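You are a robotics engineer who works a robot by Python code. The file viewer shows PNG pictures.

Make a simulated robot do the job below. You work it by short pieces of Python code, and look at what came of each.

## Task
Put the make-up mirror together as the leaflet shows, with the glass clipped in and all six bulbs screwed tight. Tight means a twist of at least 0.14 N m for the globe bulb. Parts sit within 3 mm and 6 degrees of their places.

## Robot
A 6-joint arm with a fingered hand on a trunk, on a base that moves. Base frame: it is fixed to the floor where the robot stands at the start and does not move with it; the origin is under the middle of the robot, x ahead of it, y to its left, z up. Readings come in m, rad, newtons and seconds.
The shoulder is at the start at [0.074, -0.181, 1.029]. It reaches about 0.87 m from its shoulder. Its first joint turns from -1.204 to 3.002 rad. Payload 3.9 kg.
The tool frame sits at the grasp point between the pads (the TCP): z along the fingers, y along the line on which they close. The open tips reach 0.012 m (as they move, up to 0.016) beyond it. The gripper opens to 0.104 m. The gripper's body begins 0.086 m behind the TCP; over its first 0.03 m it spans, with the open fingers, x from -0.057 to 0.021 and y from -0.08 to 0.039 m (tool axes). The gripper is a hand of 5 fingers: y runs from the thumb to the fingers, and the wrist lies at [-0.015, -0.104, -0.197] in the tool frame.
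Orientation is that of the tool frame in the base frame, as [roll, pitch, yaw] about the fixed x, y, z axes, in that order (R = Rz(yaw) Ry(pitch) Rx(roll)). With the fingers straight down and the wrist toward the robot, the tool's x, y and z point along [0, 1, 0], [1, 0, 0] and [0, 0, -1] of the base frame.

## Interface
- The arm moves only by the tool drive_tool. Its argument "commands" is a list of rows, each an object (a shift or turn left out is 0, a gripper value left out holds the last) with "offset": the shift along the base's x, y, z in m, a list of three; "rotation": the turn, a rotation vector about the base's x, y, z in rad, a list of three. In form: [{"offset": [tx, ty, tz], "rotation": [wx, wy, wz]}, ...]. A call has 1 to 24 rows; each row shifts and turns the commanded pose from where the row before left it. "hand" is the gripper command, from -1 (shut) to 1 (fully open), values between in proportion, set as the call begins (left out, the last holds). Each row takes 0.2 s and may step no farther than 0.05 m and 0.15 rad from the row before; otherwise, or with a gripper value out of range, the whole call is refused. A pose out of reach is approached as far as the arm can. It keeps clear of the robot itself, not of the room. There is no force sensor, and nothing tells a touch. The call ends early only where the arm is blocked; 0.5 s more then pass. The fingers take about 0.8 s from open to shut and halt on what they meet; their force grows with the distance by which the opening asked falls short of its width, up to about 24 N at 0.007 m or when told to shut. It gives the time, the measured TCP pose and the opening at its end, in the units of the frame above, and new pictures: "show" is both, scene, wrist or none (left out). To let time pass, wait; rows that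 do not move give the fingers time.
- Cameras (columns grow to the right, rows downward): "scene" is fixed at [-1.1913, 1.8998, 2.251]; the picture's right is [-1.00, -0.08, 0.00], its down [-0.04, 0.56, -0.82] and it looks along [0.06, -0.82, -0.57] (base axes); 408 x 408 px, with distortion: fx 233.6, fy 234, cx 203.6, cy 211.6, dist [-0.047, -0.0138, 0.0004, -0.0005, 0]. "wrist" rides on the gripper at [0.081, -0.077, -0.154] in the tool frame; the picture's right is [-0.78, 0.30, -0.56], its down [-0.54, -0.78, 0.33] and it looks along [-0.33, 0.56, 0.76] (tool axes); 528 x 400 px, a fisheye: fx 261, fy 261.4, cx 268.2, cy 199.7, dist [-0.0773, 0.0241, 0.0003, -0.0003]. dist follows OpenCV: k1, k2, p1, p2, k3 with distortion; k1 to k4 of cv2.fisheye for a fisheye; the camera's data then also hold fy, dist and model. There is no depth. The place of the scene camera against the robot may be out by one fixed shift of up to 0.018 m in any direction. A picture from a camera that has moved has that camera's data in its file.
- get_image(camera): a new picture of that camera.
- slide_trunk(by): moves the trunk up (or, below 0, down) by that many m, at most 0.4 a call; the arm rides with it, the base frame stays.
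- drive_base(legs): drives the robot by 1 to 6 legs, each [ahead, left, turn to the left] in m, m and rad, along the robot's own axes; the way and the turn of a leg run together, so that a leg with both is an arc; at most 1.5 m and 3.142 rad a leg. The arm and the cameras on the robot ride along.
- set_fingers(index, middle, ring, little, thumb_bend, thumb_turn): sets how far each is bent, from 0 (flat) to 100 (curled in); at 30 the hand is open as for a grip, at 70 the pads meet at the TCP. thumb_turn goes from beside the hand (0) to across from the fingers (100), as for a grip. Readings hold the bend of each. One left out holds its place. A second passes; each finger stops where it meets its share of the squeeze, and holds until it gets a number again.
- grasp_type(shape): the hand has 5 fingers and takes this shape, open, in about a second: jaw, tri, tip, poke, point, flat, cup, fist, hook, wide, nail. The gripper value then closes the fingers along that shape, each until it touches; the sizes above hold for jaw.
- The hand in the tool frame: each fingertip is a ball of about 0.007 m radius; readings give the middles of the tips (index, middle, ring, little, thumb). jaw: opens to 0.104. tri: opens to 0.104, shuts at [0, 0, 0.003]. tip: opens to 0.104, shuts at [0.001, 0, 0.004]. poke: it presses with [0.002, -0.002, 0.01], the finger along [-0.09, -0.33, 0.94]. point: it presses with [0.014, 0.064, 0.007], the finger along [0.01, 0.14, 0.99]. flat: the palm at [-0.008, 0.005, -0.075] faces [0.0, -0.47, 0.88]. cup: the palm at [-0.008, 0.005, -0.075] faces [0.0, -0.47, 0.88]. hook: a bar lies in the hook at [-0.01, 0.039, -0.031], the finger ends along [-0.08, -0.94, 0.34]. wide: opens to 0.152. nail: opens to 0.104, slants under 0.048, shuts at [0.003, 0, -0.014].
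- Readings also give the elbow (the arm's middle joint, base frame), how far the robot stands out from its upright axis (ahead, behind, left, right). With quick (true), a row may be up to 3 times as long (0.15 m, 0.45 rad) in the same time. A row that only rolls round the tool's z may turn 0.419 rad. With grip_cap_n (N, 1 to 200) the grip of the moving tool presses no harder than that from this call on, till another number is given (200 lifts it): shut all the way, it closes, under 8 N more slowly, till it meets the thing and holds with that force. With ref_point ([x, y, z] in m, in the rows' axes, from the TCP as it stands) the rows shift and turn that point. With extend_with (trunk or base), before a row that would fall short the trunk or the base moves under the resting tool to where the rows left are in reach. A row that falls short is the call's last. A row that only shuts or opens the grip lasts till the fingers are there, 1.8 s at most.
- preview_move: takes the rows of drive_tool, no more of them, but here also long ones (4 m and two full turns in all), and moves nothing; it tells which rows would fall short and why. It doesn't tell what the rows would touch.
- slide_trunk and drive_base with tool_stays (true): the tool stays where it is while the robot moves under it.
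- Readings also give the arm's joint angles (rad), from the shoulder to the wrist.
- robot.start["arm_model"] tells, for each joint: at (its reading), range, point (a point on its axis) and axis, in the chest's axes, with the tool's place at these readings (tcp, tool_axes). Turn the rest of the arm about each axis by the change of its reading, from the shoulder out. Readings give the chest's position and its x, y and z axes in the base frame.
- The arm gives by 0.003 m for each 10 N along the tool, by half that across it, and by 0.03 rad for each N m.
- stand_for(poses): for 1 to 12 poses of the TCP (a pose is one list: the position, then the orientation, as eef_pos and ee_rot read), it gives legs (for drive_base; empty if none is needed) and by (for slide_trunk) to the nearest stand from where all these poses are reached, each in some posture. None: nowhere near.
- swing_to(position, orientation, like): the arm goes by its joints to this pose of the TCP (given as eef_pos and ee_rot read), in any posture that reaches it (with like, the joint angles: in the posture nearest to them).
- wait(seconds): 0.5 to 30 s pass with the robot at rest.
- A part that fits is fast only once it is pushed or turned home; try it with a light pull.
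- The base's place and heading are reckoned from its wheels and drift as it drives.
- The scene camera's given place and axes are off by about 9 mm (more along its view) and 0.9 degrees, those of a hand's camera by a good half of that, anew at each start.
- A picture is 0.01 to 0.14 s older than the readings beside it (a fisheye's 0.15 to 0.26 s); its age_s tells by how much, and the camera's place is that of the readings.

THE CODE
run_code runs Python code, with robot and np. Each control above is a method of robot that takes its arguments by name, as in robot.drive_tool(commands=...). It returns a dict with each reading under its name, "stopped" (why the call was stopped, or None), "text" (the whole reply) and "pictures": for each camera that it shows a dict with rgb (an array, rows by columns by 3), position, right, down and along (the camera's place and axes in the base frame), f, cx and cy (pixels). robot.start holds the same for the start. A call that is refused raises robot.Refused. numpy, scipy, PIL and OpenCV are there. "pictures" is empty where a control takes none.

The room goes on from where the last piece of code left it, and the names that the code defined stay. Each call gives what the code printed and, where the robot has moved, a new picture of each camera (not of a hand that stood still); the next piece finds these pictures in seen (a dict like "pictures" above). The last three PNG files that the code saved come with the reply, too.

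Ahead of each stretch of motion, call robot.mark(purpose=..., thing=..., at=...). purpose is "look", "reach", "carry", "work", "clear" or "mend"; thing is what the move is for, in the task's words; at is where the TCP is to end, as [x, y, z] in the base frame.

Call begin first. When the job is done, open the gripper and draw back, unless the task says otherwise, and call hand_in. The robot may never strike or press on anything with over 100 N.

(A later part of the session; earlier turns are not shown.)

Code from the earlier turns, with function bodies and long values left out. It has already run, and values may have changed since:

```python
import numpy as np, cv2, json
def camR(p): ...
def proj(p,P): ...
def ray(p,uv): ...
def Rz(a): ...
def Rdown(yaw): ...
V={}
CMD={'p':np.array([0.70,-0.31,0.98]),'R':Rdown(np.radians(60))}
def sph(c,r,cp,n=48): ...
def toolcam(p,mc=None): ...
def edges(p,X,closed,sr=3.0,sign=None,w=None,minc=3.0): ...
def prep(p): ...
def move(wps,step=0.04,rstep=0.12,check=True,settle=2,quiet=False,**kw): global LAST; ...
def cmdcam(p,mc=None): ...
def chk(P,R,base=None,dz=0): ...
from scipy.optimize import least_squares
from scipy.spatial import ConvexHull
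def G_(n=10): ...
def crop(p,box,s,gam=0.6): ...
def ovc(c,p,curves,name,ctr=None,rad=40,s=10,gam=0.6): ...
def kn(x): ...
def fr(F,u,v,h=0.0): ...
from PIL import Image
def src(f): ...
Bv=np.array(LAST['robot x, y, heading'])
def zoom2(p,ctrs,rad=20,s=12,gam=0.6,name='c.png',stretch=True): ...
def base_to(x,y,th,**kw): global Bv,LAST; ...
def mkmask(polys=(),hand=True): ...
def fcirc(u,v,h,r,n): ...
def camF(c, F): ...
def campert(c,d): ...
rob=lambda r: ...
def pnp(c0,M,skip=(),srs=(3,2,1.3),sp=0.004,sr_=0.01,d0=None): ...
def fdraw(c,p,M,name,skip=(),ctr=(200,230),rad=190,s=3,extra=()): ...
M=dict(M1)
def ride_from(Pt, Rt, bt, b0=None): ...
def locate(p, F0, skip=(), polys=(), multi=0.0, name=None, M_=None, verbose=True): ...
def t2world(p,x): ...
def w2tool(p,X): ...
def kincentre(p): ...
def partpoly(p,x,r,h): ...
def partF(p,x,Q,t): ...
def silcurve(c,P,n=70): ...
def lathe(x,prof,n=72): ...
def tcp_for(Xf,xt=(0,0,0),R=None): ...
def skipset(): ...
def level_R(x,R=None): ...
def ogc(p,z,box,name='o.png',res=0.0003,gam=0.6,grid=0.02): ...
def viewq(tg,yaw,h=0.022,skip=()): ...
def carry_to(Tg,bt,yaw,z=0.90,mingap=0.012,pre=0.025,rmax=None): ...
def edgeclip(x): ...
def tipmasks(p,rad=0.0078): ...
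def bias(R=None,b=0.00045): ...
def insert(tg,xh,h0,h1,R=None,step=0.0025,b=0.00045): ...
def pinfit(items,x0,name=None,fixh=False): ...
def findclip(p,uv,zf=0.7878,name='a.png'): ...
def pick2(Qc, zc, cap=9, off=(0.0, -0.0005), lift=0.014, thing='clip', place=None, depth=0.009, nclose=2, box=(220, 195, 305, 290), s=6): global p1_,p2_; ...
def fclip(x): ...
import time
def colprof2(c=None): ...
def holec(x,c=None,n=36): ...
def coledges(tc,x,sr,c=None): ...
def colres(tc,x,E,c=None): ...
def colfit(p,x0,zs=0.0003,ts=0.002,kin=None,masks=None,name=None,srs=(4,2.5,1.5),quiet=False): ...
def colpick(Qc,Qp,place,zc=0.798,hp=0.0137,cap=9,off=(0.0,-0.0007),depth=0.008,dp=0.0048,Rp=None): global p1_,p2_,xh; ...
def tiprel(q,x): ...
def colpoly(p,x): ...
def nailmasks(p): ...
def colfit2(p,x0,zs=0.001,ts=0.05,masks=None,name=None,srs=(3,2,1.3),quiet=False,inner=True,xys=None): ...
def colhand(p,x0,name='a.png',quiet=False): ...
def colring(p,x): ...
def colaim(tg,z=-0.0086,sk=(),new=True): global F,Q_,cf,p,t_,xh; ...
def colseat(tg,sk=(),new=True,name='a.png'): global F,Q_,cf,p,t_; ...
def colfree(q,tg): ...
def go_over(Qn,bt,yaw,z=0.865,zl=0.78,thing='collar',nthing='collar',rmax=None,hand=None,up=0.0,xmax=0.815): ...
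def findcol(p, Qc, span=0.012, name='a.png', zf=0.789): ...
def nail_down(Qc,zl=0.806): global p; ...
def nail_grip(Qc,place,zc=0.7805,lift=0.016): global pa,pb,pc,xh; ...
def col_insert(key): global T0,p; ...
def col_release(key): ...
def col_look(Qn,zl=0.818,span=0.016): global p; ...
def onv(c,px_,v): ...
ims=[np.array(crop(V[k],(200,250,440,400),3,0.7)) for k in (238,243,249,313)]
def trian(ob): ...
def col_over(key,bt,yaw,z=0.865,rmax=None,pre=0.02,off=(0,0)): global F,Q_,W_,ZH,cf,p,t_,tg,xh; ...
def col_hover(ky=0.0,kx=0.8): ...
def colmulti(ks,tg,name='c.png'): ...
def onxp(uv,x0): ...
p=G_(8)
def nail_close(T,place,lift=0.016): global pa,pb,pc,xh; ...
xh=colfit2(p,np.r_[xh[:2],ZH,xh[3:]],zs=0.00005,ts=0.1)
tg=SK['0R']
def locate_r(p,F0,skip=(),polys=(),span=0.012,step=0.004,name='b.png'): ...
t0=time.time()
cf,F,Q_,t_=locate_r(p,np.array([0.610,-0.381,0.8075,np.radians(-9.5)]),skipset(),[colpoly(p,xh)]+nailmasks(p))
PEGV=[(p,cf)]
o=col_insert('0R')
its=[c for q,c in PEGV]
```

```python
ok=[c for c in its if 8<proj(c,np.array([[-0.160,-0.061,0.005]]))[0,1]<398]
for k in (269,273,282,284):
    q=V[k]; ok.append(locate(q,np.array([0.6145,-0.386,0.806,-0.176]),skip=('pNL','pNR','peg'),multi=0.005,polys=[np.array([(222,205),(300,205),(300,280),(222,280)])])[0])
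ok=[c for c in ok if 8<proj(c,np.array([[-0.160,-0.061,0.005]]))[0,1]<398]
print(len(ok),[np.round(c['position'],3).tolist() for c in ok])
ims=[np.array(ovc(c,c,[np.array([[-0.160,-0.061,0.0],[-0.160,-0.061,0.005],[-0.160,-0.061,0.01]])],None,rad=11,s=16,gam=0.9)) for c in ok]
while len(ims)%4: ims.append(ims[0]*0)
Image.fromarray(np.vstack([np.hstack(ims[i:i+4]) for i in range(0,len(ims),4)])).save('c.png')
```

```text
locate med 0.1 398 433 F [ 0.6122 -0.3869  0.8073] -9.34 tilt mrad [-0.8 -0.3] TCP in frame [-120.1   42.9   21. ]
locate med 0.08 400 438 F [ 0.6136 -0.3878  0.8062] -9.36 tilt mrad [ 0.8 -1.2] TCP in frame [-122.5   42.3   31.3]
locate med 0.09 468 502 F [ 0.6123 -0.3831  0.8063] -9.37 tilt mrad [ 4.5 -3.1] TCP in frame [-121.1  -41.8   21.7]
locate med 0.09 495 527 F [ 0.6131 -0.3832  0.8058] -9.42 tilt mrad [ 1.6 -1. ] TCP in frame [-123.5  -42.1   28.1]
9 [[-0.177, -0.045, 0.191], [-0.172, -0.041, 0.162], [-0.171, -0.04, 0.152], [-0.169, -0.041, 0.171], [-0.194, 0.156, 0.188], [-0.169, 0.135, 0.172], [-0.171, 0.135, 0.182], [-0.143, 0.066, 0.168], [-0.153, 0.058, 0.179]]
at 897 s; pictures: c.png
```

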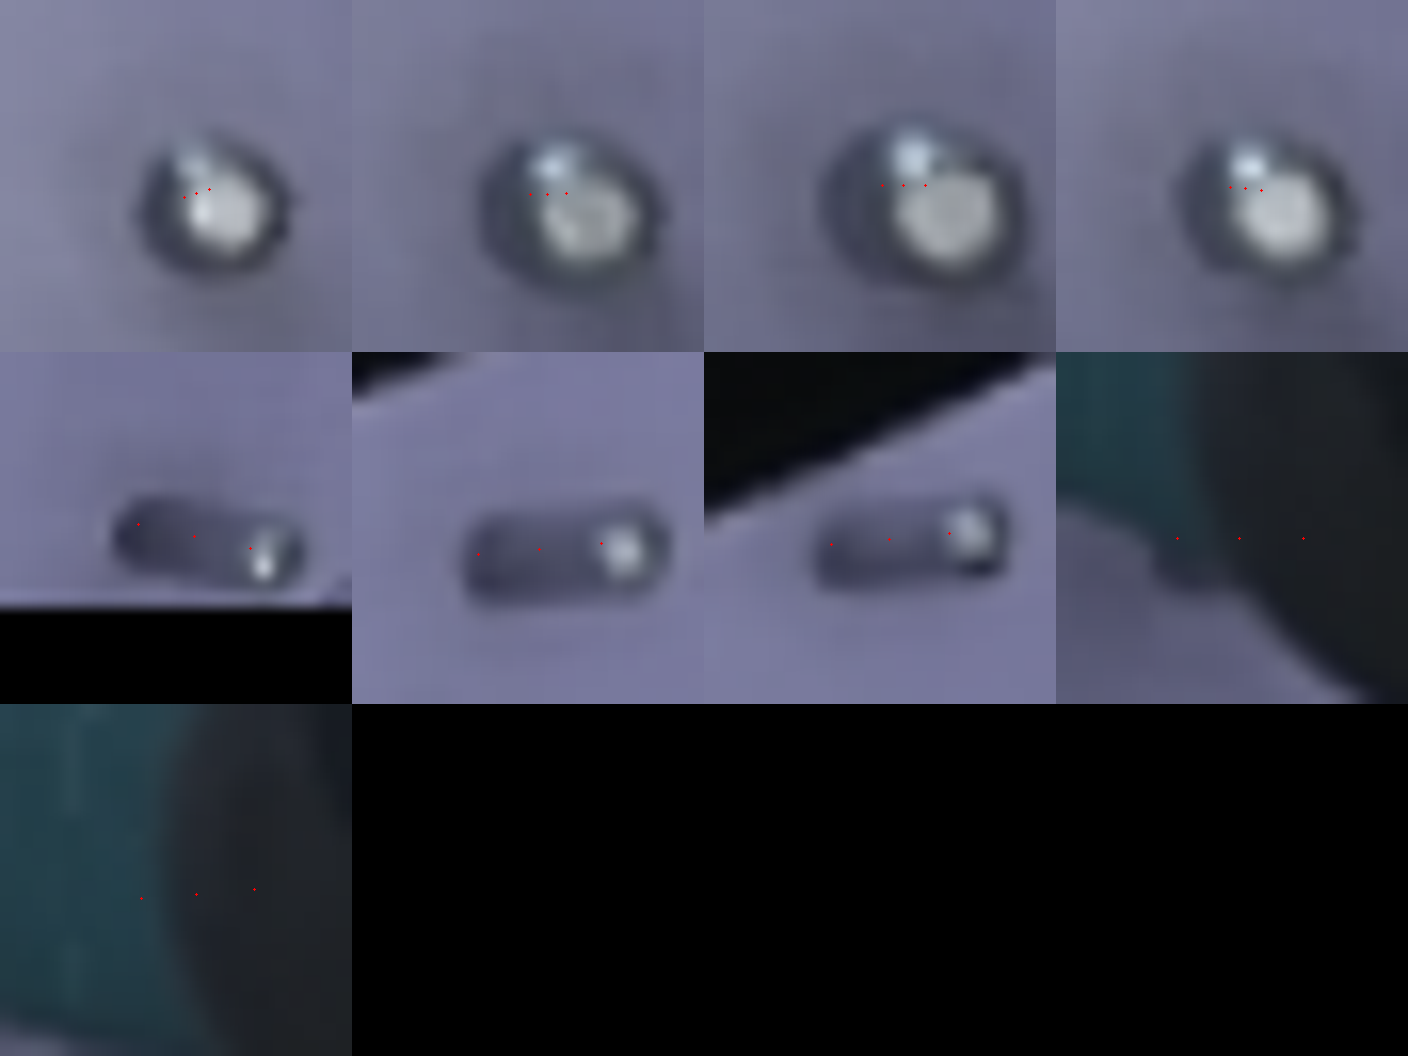

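```python
cs=ok[:7]
def pegpts(y): return np.concatenate([fcirc(y[0],y[1],h,r,36) for r,h in ((y[2],0),(y[2],y[3]-0.0008),(y[2]-0.0008,y[3]))])
y=np.array([-0.161,-0.0612,0.0026,0.0125])
for sr in (2,1.3,1):
    E=[edges(c_,silcurve(c_,pegpts(y),30),True,sr,w=(0.2,0.2,0.6),minc=2.0) for c_ in cs]
    f=lambda y: np.concatenate([(proj(c_,pegpts(y))@n.T).max(0)-np.sum(e*n,1) for c_,(i,e,n,st) in zip(cs,E) if len(i)])
    y=least_squares(lambda y: rob(f(y)/0.25),y,x_scale=0.001).x
print(np.round(y*1000,2),np.median(np.abs(f(y))),[len(e[0]) for e in E])
ims=[np.array(ovc(c,c,[silcurve(c,pegpts(y),40)],None,rad=11,s=16,gam=0.9)) for c in cs]; ims.append(ims[0]*0)
Image.fromarray(np.vstack([np.hstack(ims[i:i+4]) for i in (0,4)])).save('c.png')
# knob and button in stored pictures
ims=[]
for k,X in ((362,(0.535,0.16,0.795)),(258,(0.535,0.16,0.795)),(264,(0.535,0.16,0.795)),(354,(0.802,-0.078,0.798)),(353,(0.786,-0.076,0.798)),(344,(0.79,-0.08,0.798))):
    uv=proj(cmdcam(V[k]),np.array([X]))[0]; print(k,uv); u,v=np.clip(uv,[30,30],[498,370]).astype(int); ims.append(np.array(crop(V[k],(u-30,v-30,u+30,v+30),7,0.6)))
Image.fromarray(np.vstack([np.hstack(ims[:3]),np.hstack(ims[3:])])).save('b.png'); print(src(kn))
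```

```text
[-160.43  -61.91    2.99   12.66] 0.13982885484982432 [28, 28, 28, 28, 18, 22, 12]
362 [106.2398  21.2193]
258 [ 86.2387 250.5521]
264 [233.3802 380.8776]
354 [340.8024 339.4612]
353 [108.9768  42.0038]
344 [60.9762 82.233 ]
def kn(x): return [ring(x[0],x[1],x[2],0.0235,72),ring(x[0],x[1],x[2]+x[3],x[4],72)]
at 897 s; pictures: c.png, b.png
```

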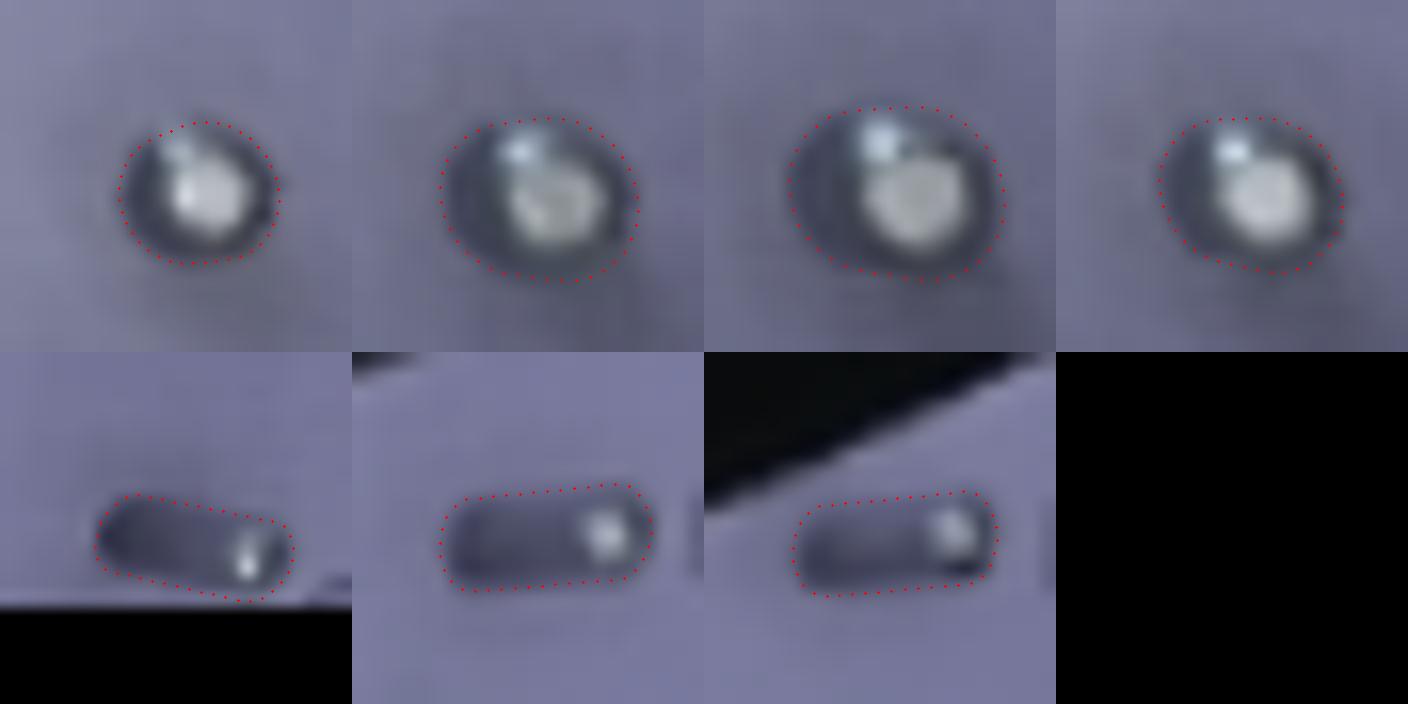

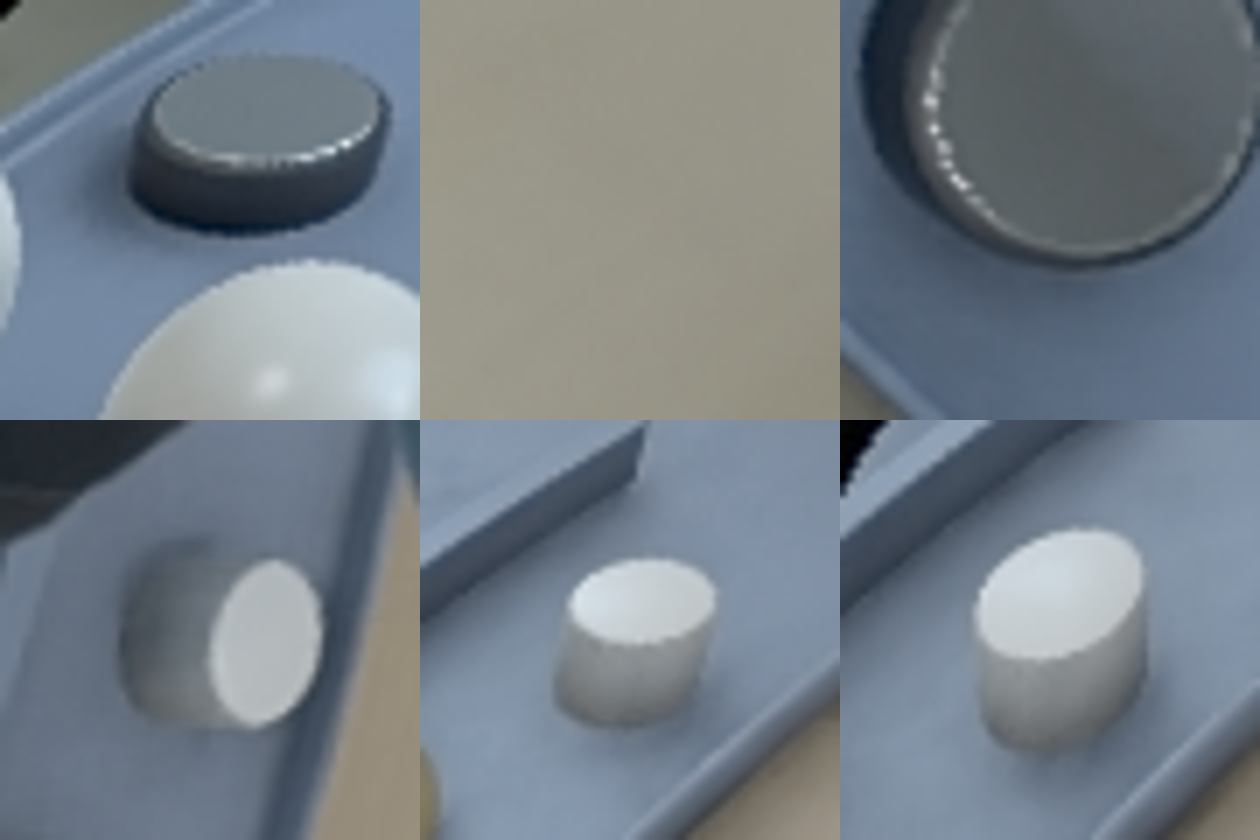

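```python
M.update(pgu=-0.16043,pgv=-0.06191,pgr=0.003,pgh=0.0122)
QB=np.array([0.802,-0.077,0.789])
for th in (0.4,0.5,0.6): print(th,[(y,float(chk(np.r_[QB[:2],0.795],Rdown(np.radians(y)),(Bv[0],Bv[1],th))[0]),float(chk(np.r_[QB[:2],0.89],Rdown(np.radians(y)),(Bv[0],Bv[1],th))[0])) for y in (-10,0,10)])
Wp=fr(F,M['pgu'],M['pgv'],0)
for th in (-0.45,-0.35,-0.25): print(th,[(y,float(chk(Wp+[0,0,0.01],Rdown(np.radians(y)),(Bv[0],Bv[1],th))[0]),float(chk(np.r_[Wp[:2],0.895],Rdown(np.radians(y)),(Bv[0],Bv[1],th))[0])) for y in (-35,-25,-10)])
print([(y,viewq((M['pgu'],M['pgv']),y,0.025,skip=skipset()+('peg',))) for y in (-35,-25,-10)])
bt=(Bv[0],Bv[1],0.48); Pl,Rl=ride_from(np.r_[QB[:2]-[0.008,0],0.89],Rdown(0.0),np.array(bt)); print(Pl,chk(Pl,Rl))
robot.mark(purpose='reach',thing='button',at=[QB[0],QB[1],0.797])
P0=CMD['p'].copy(); move([(P0+[0,0,0.02],None),(Pl,Rl)],step=0.03,settle=0,quiet=True)
LAST=robot.grasp_type(shape='tri')
base_to(*bt)
R=Rdown(0.0); move([(np.r_[QB[:2],0.865],R,0.015),(np.r_[QB[:2],0.838],R,0.014)],settle=3,hand=-0.3,grip_cap_n=200)
p=G_(10); ogc(p,0.790,(0.72,0.90,-0.17,0.01),'o.png',res=0.00025); print(np.round(np.array(LAST['fingertips'])*1000,1))
```

```text
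0.4 [(-10, 0.53, 0.54), (0, 0.57, 0.58), (10, 0.62, 0.62)]
0.5 [(-10, 0.64, 0.54), (0, 0.69, 0.62), (10, 0.74, 0.7)]
0.6 [(-10, 0.77, 0.58), (0, 0.71, 0.47), (10, 0.65, 0.36)]
-0.45 [(-35, 0.43, 0.45), (-25, 0.49, 0.49), (-10, 0.59, 0.54)]
-0.35 [(-35, 0.57, 0.48), (-25, 0.63, 0.48), (-10, 0.66, 0.51)]
-0.25 [(-35, 0.57, 0.4), (-25, 0.57, 0.25), (-10, 0.53, -1.0)]
[(-35, (399, [0.06, 0.08, 0.14])), (-25, (398, [0.07, 0.08, 0.15])), (-10, (395, [0.08, 0.09, 0.19]))]
[ 0.4935 -0.4798  0.89  ] (np.float64(0.6), array([ 0.29,  0.64,  0.  ,  1.74,  0.33, -1.41,  0.55]))
t 901.7 stopped None pos [ 0.7938 -0.0822  0.8891] rot [ 3.129 -0.008  1.546] gap 0.0975 q [ 0.27  0.65  0.    1.77  0.32 -1.4   0.58] bend [30.0, 30.0, 95.0, 96.0, 34.0, 97.0]
base [0.1339, 0.0999, 0.475] [0.569, 0.313, 0.294, 0.527]
ridden cmd - reading [-5.3  1.5  0.9] [-7.8 12.7 17.8] None
t 903.7 pos [ 0.8071 -0.0779  0.8375] err [ 5.1 -0.9 -0.5] rot [ 10.9 -11.7 -17.9] gap 0.037 q [ 0.29  0.56  1.6   0.25 -1.26  0.51]
[[  7.3  25.2   3.5]
 [ -9.1  25.1   3.8]
 [-25.3  -6.7 -54.5]
 [-36.   -8.2 -61.2]
 [ -1.1 -26.2   3.7]]
at 904 s; pictures: scene, wrist, o.png
```

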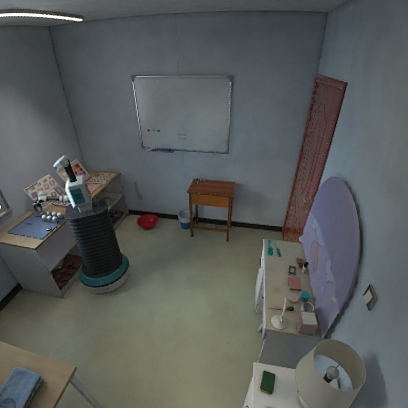

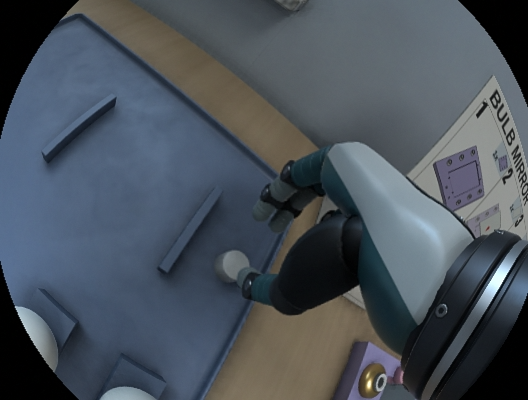

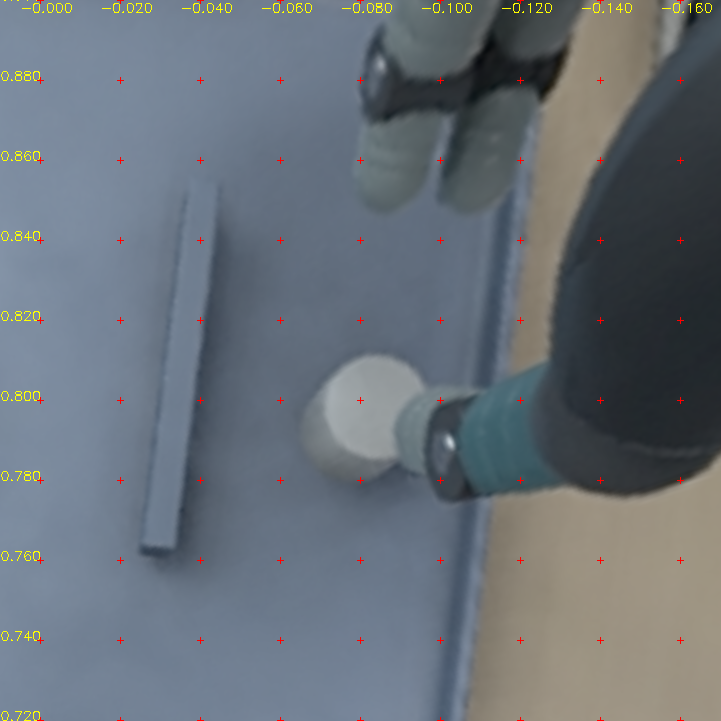

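```python
WB=(0.9,0.1,-1.0)   # white/grey against blue or purple
def butpts(x,g): return lathe(x,[(g[0],0),(g[1],g[2])])
def butedges(tc,x,g,sr):
    S=silcurve(tc,butpts(x,g),70); i,e,n,st=edges(tc,S,True,sr,w=tuple(-a for a in WB),minc=1.0)
    t=lathe(x,[(g[1],g[2])],48); v=tc['position'][:2]-x[:2]; vis=((t[:,:2]-x[:2])@v)>0.3*g[1]*np.linalg.norm(v)
    i2,e2,n2,st2=edges(tc,t,True,sr,minc=2.5); m=vis[i2]; return e,n,i2[m],e2[m],n2[m]
def butres(tc,x,g,E):
    e,n,i2,e2,n2=E; return np.r_[(proj(tc,butpts(x,g))@n.T).max(0)-np.sum(e*n,1),np.sum((proj(tc,lathe(x,[(g[1],g[2])],48)[i2])-e2)*n2,1)]
views=[]
for q,X in ((p,(0.7925,-0.078,0.7885)),(V[354],(0.802,-0.075,0.788)),(V[344],None),(V[367],None),(V[353],None)):
    tc=prep(toolcam(q)); tc['mask']=mkmask(tipmasks(q)[:1] if q is p else [],hand=False)
    if X is None:
        uv={344:(61,81),367:(357,323),353:(109,42)}[q['k']]; d=ray(cmdcam(q),uv)[0]; c_=cmdcam(q)['position']; X=c_+d*(0.797-c_[2])/d[2]; X[2]=0.788
    views.append([tc,np.r_[w2tool(q,X),0,0],q])
g_=np.array([0.0125,0.0118,0.0175]); y=np.r_[g_,np.concatenate([v[1][:2] for v in views])]
xx=lambda y,j: np.r_[y[3+2*j:5+2*j],views[j][1][2:]]
for sr in (4,2.5,1.5,1.2):
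    Es=[butedges(v[0],xx(y,j),y[:3],sr) for j,v in enumerate(views)]
    f=lambda y: np.concatenate([butres(v[0],xx(y,j),y[:3],Es[j]) for j,v in enumerate(views)])
    y=least_squares(lambda y: rob(f(y)/0.3),y,x_scale=0.001).x
print(np.round(y[:3]*1000,2),np.median(np.abs(f(y))),t2world(p,xx(y,0)))
Image.fromarray(np.hstack([ovc(v[0],v[2],[lathe(xx(y,j),[(y[0],0)],40),lathe(xx(y,j),[(y[1],y[2])],40)],None,rad=22,s=8) for j,v in enumerate(views)])).save('c.png')
zoom2(p,[(233,266)],rad=22,s=20,name='a.png')
```

```text
[12.77 12.17 17.07] 0.11864946474121041 [ 0.7927 -0.0781  0.7885]
box origin 211 244 scale 20
at 904 s; pictures: c.png, a.png
```

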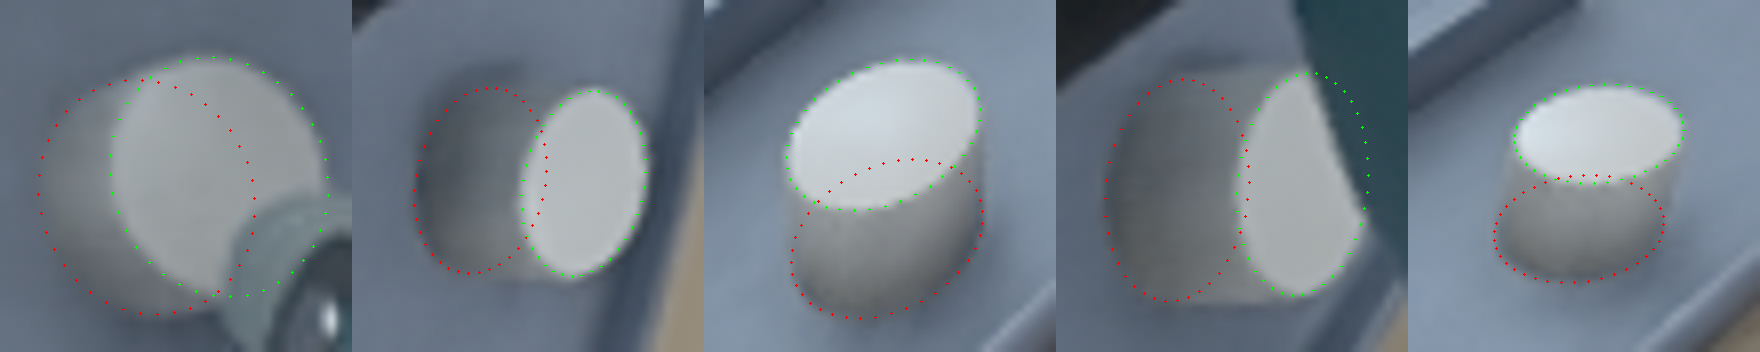

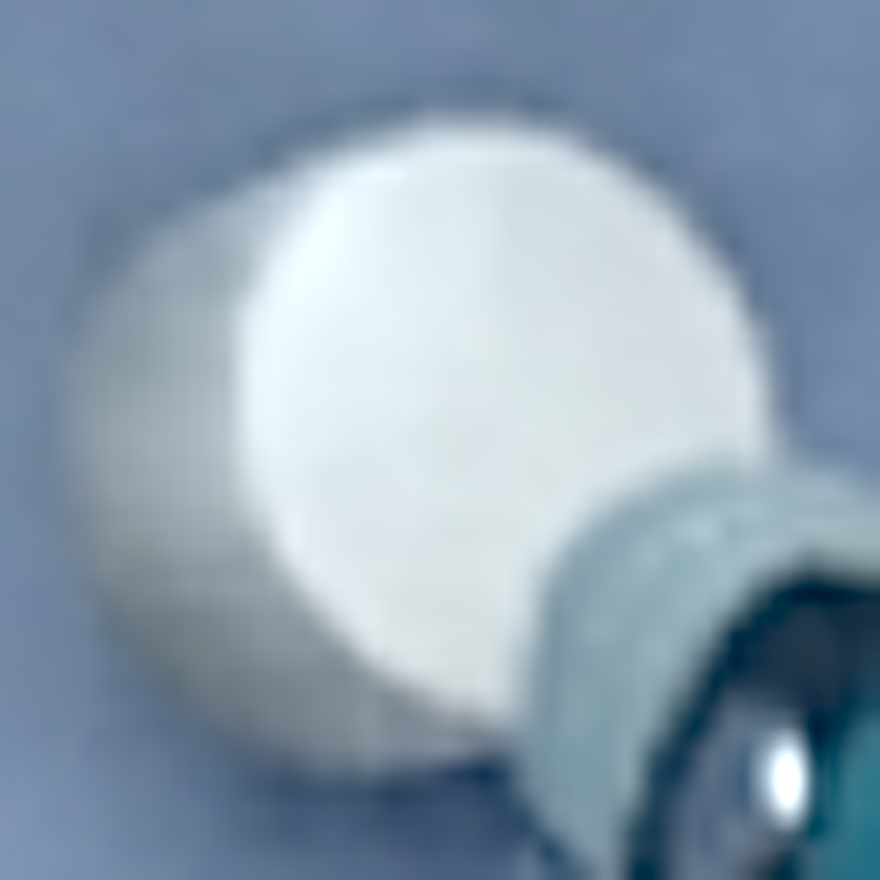

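```python
GB=np.array([0.0126,0.0122,0.0172]); QB=t2world(p,xx(y,0))
def butfit(p,x0,zs=0.001,ts=0.05,kin=0.0005,name='a.png',masks=None,srs=(3,2,1.3),g=None,quiet=False):
    g=GB if g is None else g
    tc=prep(toolcam(p)); tc['mask']=mkmask(tipmasks(p) if masks is None else masks,hand=False); x=np.array(x0,float); kc=kincentre(p)
    for sr in srs:
        E=butedges(tc,x,g,sr)
        def f(x):
            mid=lathe(x,[(0,0.007)],1)[0]
            return np.r_[rob(butres(tc,x,g,E)/0.3),(x[3:5]-np.array(x0[3:5]))/ts,(x[2]-x0[2])/zs,[] if kin is None else (mid[:2]-kc[:2]-[0.0002,0.0003])/kin]
        x=least_squares(f,x,x_scale=[0.001]*3+[0.02]*2).x
    butfit.med=np.median(np.abs(butres(tc,x,g,E)))
    if name:
        cv=[lathe(x,[(g[0],0)],60),lathe(x,[(g[1],g[2])],60)]; im=ovc(tc,p,cv,None,rad=32,s=14,gam=0.6); u,v=proj(tc,np.vstack(cv)).mean(0).astype(int)
        for a in np.vstack([E[0],E[3]]): cv2.circle(im,(int((a[0]-u+32+0.5)*14),int((a[1]-v+32+0.5)*14)),2,(0,0,255),-1)
        Image.fromarray(im).save(name)
    if not quiet: print('button',np.round(x[:3]*1000,2),'tilt deg',np.round(np.degrees(x[3:5]),1),len(E[0]),len(E[3]),'med',round(butfit.med,2),'kin',np.round(kc*1000,1))
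    return x
R=CMD['R']; T=np.r_[QB[:2]+0.0003*R[:2,0],0.7975]
move([(T+[0,0,0.026],R,0.02),(T+[0,0,0.008],R,0.009),(T,R,0.004)],settle=1,quiet=True)
move([],check=False,settle=3,hand=-1,grip_cap_n=9)
pa=G_(6); xa=butfit(pa,np.r_[0,0,0.0105,0,0],zs=0.002,ts=0.002,name='b.png')
robot.mark(purpose='carry',thing='button',at=list(Wp+[0,0,0.0105]))
move([(T+[0,0,0.016],R,0.008)],settle=2)
pb=G_(6); xh=butfit(pb,xa,zs=0.002)
```

```text
t 907.0 pos [ 0.7966 -0.08    0.7978] err [ 3.9 -2.2  0.3] rot [ 10.9 -12.7 -17.9] gap 0.019 q [ 0.23  0.52  1.56  0.21 -1.16  0.52]
button [ 1.15 -0.62 10.5 ] tilt deg [ 0. -0.] 17 10 med 0.09 kin [ 0.3 -1.1 17.9]
t 908.0 pos [ 0.7959 -0.0784  0.8128] err [ 3.2 -0.6 -0.7] rot [ 10.9 -12.7 -17.9] gap 0.0189 q [ 0.24  0.54  1.59  0.23 -1.2   0.53]
button [ 0.45 -1.27 10.43] tilt deg [ 2.2 -4.1] 13 10 med 0.14 kin [ 0.8 -1.2 17.8]
at 908 s; pictures: scene, wrist, b.png, a.png
```

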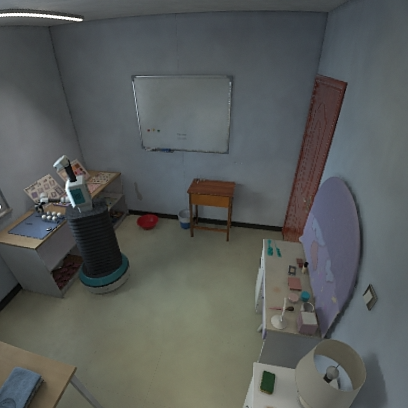

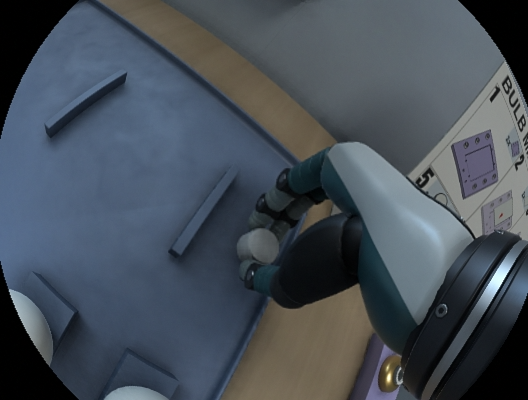

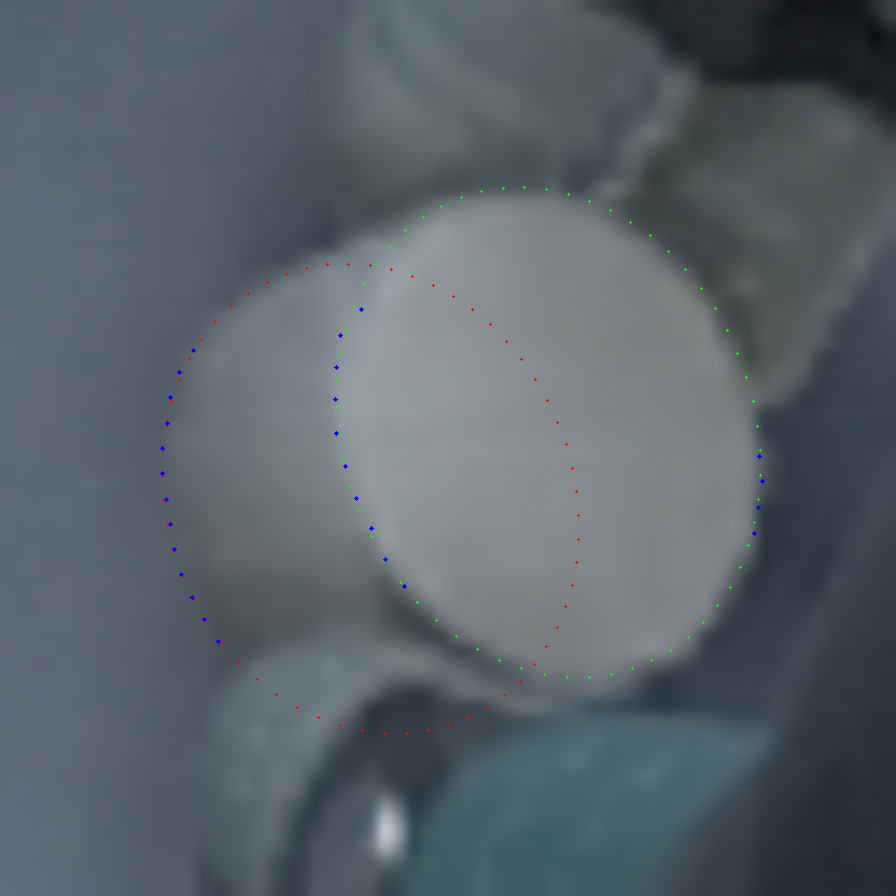

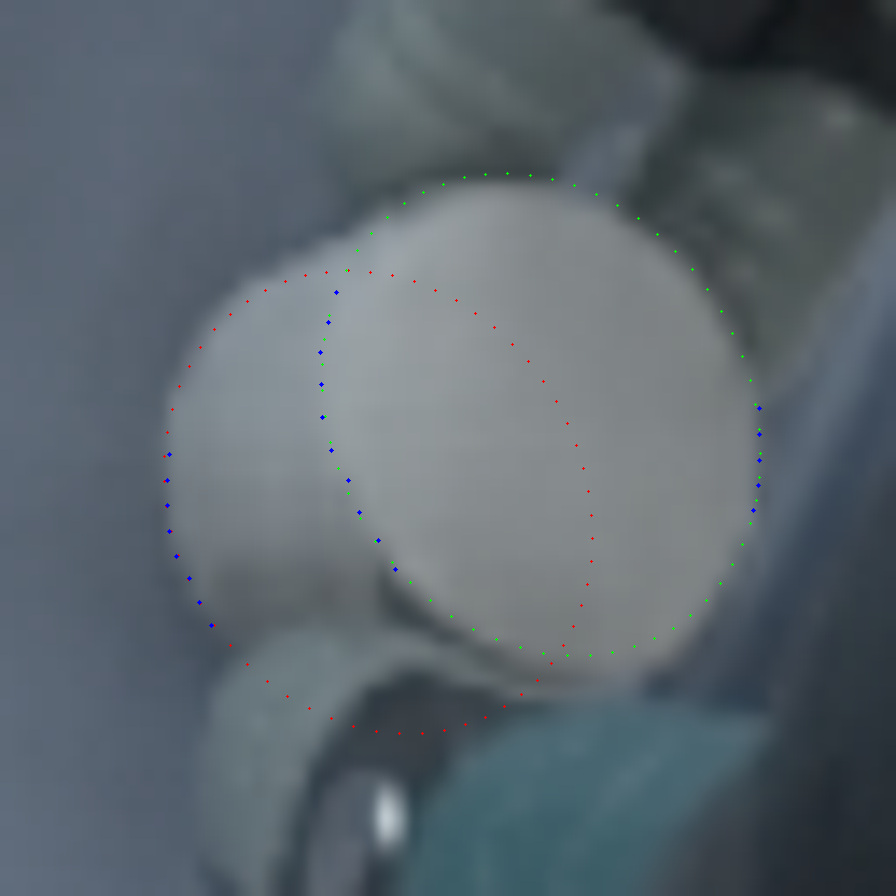

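```python
def butedges(tc,x,g,sr):
    S=silcurve(tc,butpts(x,g),70); i,e,n,st=edges(tc,S,True,sr,minc=2.0)
    t=lathe(x,[(g[1],g[2])],60); i2,e2,n2,st2=edges(tc,t,True,sr,minc=2.5)
    top=proj(tc,t).astype(np.float32); m=np.array([cv2.pointPolygonTest(top,(float(a[0]),float(a[1])),True)<-3 for a in e],bool)
    return e[m],n[m],i2,e2,n2
def butres(tc,x,g,E):
    e,n,i2,e2,n2=E; return np.r_[(proj(tc,butpts(x,g))@n.T).max(0)-np.sum(e*n,1),np.sum((proj(tc,lathe(x,[(g[1],g[2])],60)[i2])-e2)*n2,1)]
def tmask1(p):
    tc=toolcam(p); T=np.array(p['tips'][4]); pts=np.vstack([proj(tc,sph(T+np.array(d),r_,tc['position'],24)) for d,r_ in (((0,0,0),0.0088),((0,-0.010,-0.02),0.0095))]); return [pts[ConvexHull(pts).vertices]]
# calibrate the sizes on the picture with the button standing on the floor
tc=prep(toolcam(pa)); tc['mask']=mkmask(tmask1(pa),hand=False); y=np.r_[xa[:2],GB]; kc=kincentre(pa)
for sr in (2,1.3):
    X_=lambda y: np.r_[y[:2],0.0103,0,0]; E=butedges(tc,X_(y),y[2:],sr)
    y=least_squares(lambda y: np.r_[rob(butres(tc,X_(y),y[2:],E)/0.3),(y[2]-y[3]-0.0004)/0.0003,(y[4]-0.0172)/0.0005],y,x_scale=0.001).x
print(np.round(y*1000,2),np.round(kc*1000,1)); GB=y[2:].copy()
xa=butfit(pa,np.r_[y[:2],0.0103,0,0],zs=0.001,ts=0.05,masks=tmask1(pa),name='b.png',kin=None)
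xh=butfit(pb,xa,zs=0.001,ts=0.05,masks=tmask1(pb),kin=None)
```

```text
[ 1.16 -0.87 12.5  12.08 17.09] [ 0.3 -1.1 17.9]
button [ 1.45 -1.62  9.58] tilt deg [ 1.5 -0.4] 18 60 med 0.16 kin [ 0.3 -1.1 17.9]
button [ 0.84 -1.7   9.88] tilt deg [ 1.6 -3.1] 18 58 med 0.18 kin [ 0.8 -1.2 17.8]
at 908 s; pictures: b.png, a.png
```

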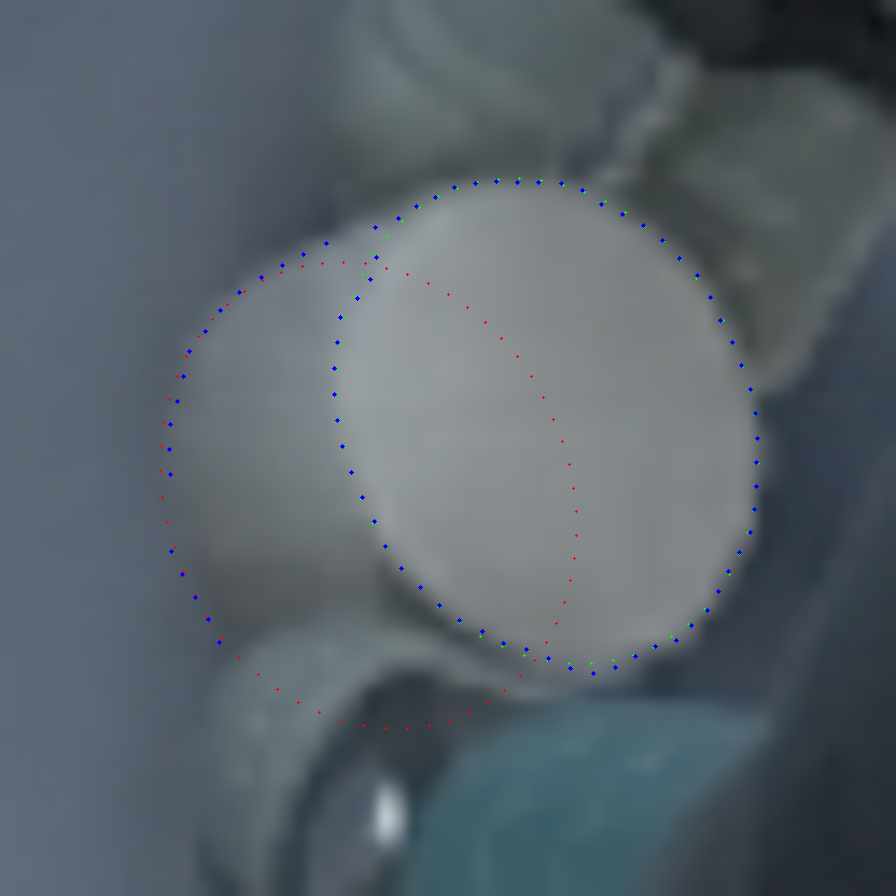

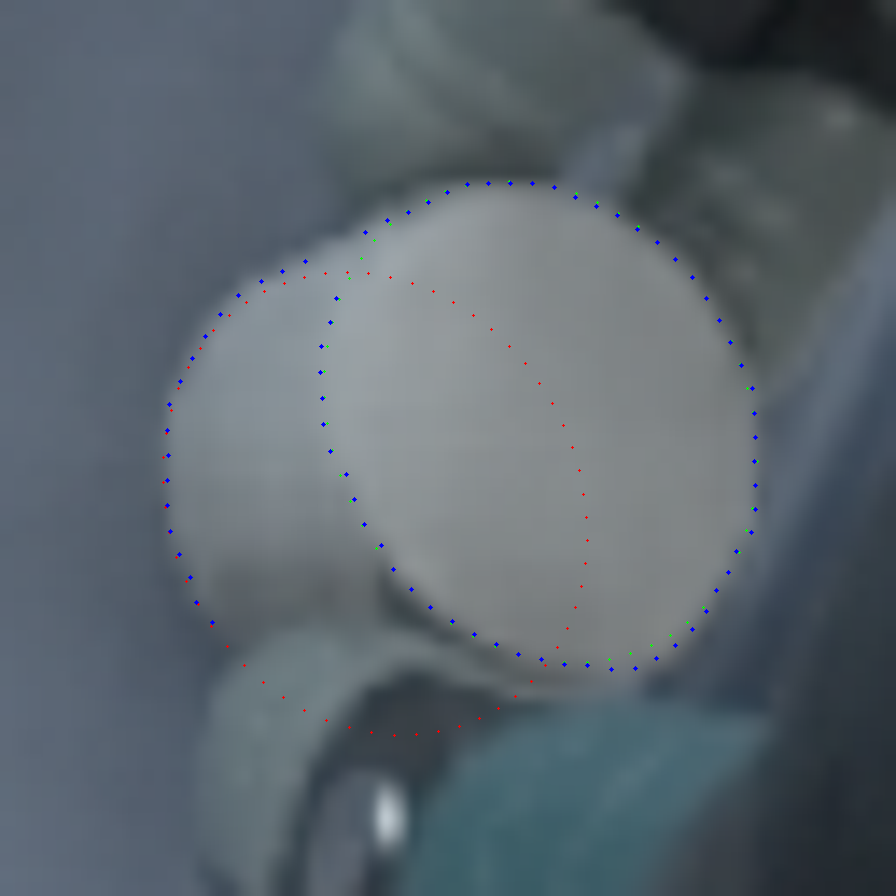

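```python
tg=np.array([M['pgu'],M['pgv']]); Wp=fr(F,*tg,0)
carry_to(Wp,(Bv[0],Bv[1],-0.34),-25,z=0.893,mingap=0.015,pre=0.035)
move([(np.r_[Wp[:2],0.852],Rdown(np.radians(-25)))],step=0.025,settle=3)
def butaim(multi=0.0,sk=('peg',)):
    global p,xh,cf,F,Q_,t_
    p=G_(10); xh=butfit(p,xh,zs=0.002,ts=0.1,masks=tmask1(p),kin=0.0006)
    cf,F,Q_,t_=locate(p,F,skip=skipset()+sk,polys=[partpoly(p,xh,0.0125,0.0172)],multi=multi,name='b.png')
    print('button - peg',np.round((partF(p,xh,Q_,t_)-np.r_[tg,0])*1000,2),LAST['finger_gap'])
butaim(multi=0.01,sk=())
```

```text
margins 0.47 0.63 start [ 0.72  -0.028  0.893] x max by the leaflet 0.7
t 910.3 pos [ 0.7241 -0.0307  0.8928] err [ 4.  -3.1 -0.2] rot [ 16.2 -11.5 -23.6] gap 0.0194 q [ 0.09  0.73  2.04  0.53 -1.35  0.42]
t 912.7 stopped None pos [ 0.447  -0.4159  0.8932] rot [ 3.125 -0.014  1.12 ] gap 0.0194 q [ 0.09  0.73  0.    2.04  0.53 -1.35  0.43] bend [64.0, 65.0, 100.0, 100.0, 61.0, 100.0]
base [0.1399, 0.0985, -0.338] [0.517, 0.311, 0.286, 0.481]
ridden cmd - reading [ 3.2  1.  -0.2] [-5.5 21.  16.6] None
t 913.7 pos [ 0.4408 -0.4134  0.8497] err [-2.4  0.7 -2.3] rot [  3.7 -20.1 -14.6] gap 0.0195 q [ 0.02  0.67  1.99  0.47 -1.25  0.39]
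button [ 0.77 -0.91 10.14] tilt deg [ 1.6 -0. ] 18 56 med 0.14 kin [ 0.1 -1.1 17.9]
locate med 0.1 393 437 F [ 0.6137 -0.3781  0.8064] -9.02 tilt mrad [15.8  3.6] TCP in frame [-163.4  -62.6   45.6]
button - peg [-3.5   0.36 35.48] 0.0195
at 914 s; pictures: scene, wrist, a.png, b.png
```

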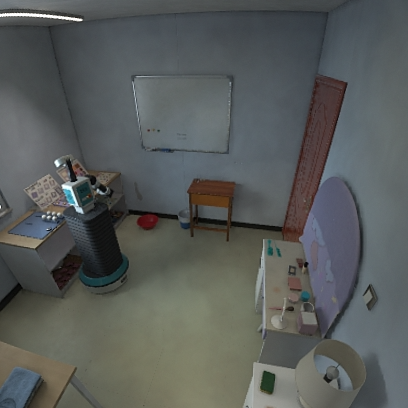

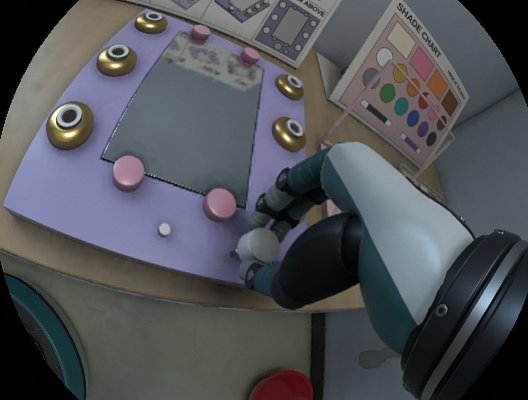

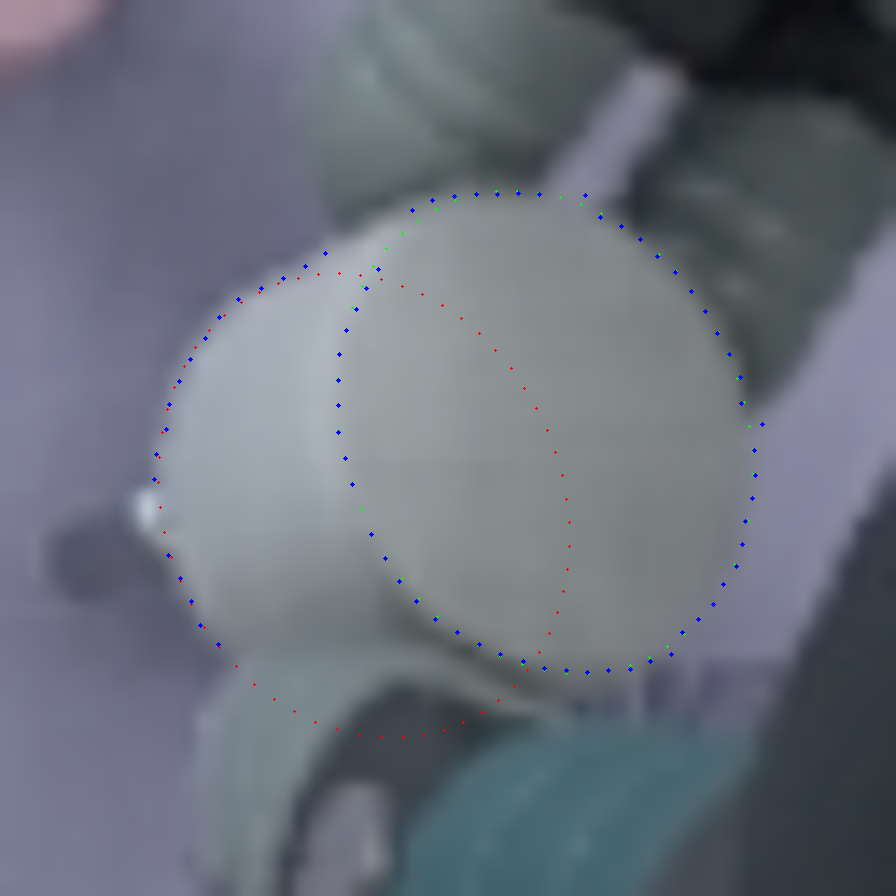

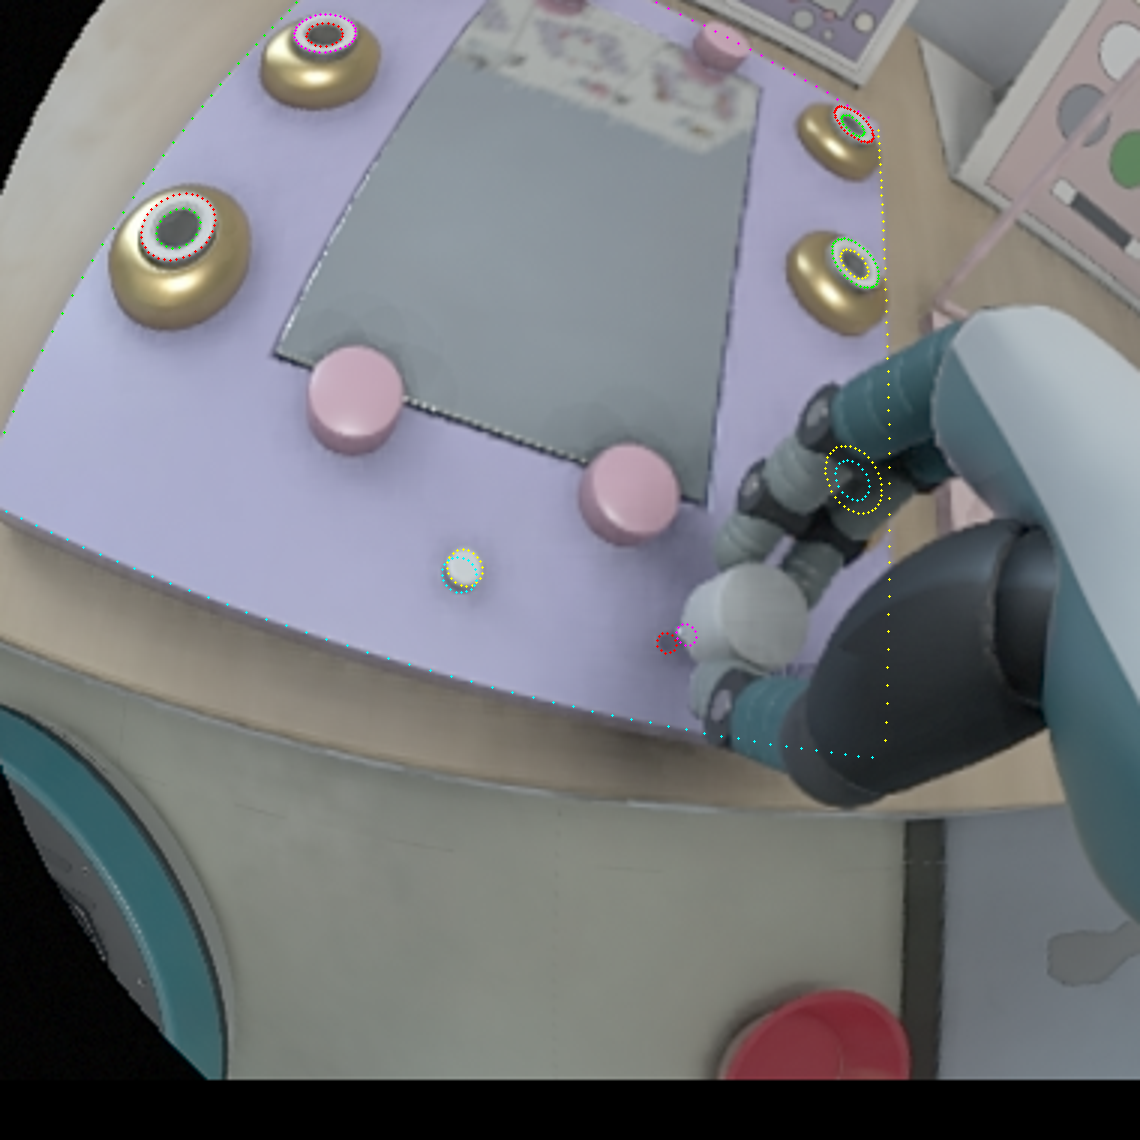

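```python
Rl=level_R(np.r_[xh[:3],0.5*xh[3],0.5*xh[4]]); T=tcp_for(np.r_[tg,0.0155]+bias(Rl,0.00025),xh[:3],Rl)
move([(T+[0,0,0.008],Rl,0.015),(T,Rl,0.008)],settle=3); butaim()
```

```text
t 914.8 pos [ 0.4428 -0.4144  0.8308] err [-3.4  0.4 -1.2] rot [  4.3 -21.1 -15.5] gap 0.0194 q [ 0.03  0.61  1.94  0.43 -1.22  0.34]
button [ 0.88 -0.86 10.31] tilt deg [1.4 1.5] 20 58 med 0.15 kin [ 0.2 -1.3 17.7]
locate med 0.13 366 419 F [ 0.6135 -0.3782  0.8056] -9.06 tilt mrad [19.2  6. ] TCP in frame [-159.8  -62.7   26.4]
button - peg [ 0.18  0.29 16.12] 0.0194
at 915 s; pictures: scene, wrist, a.png, b.png
```

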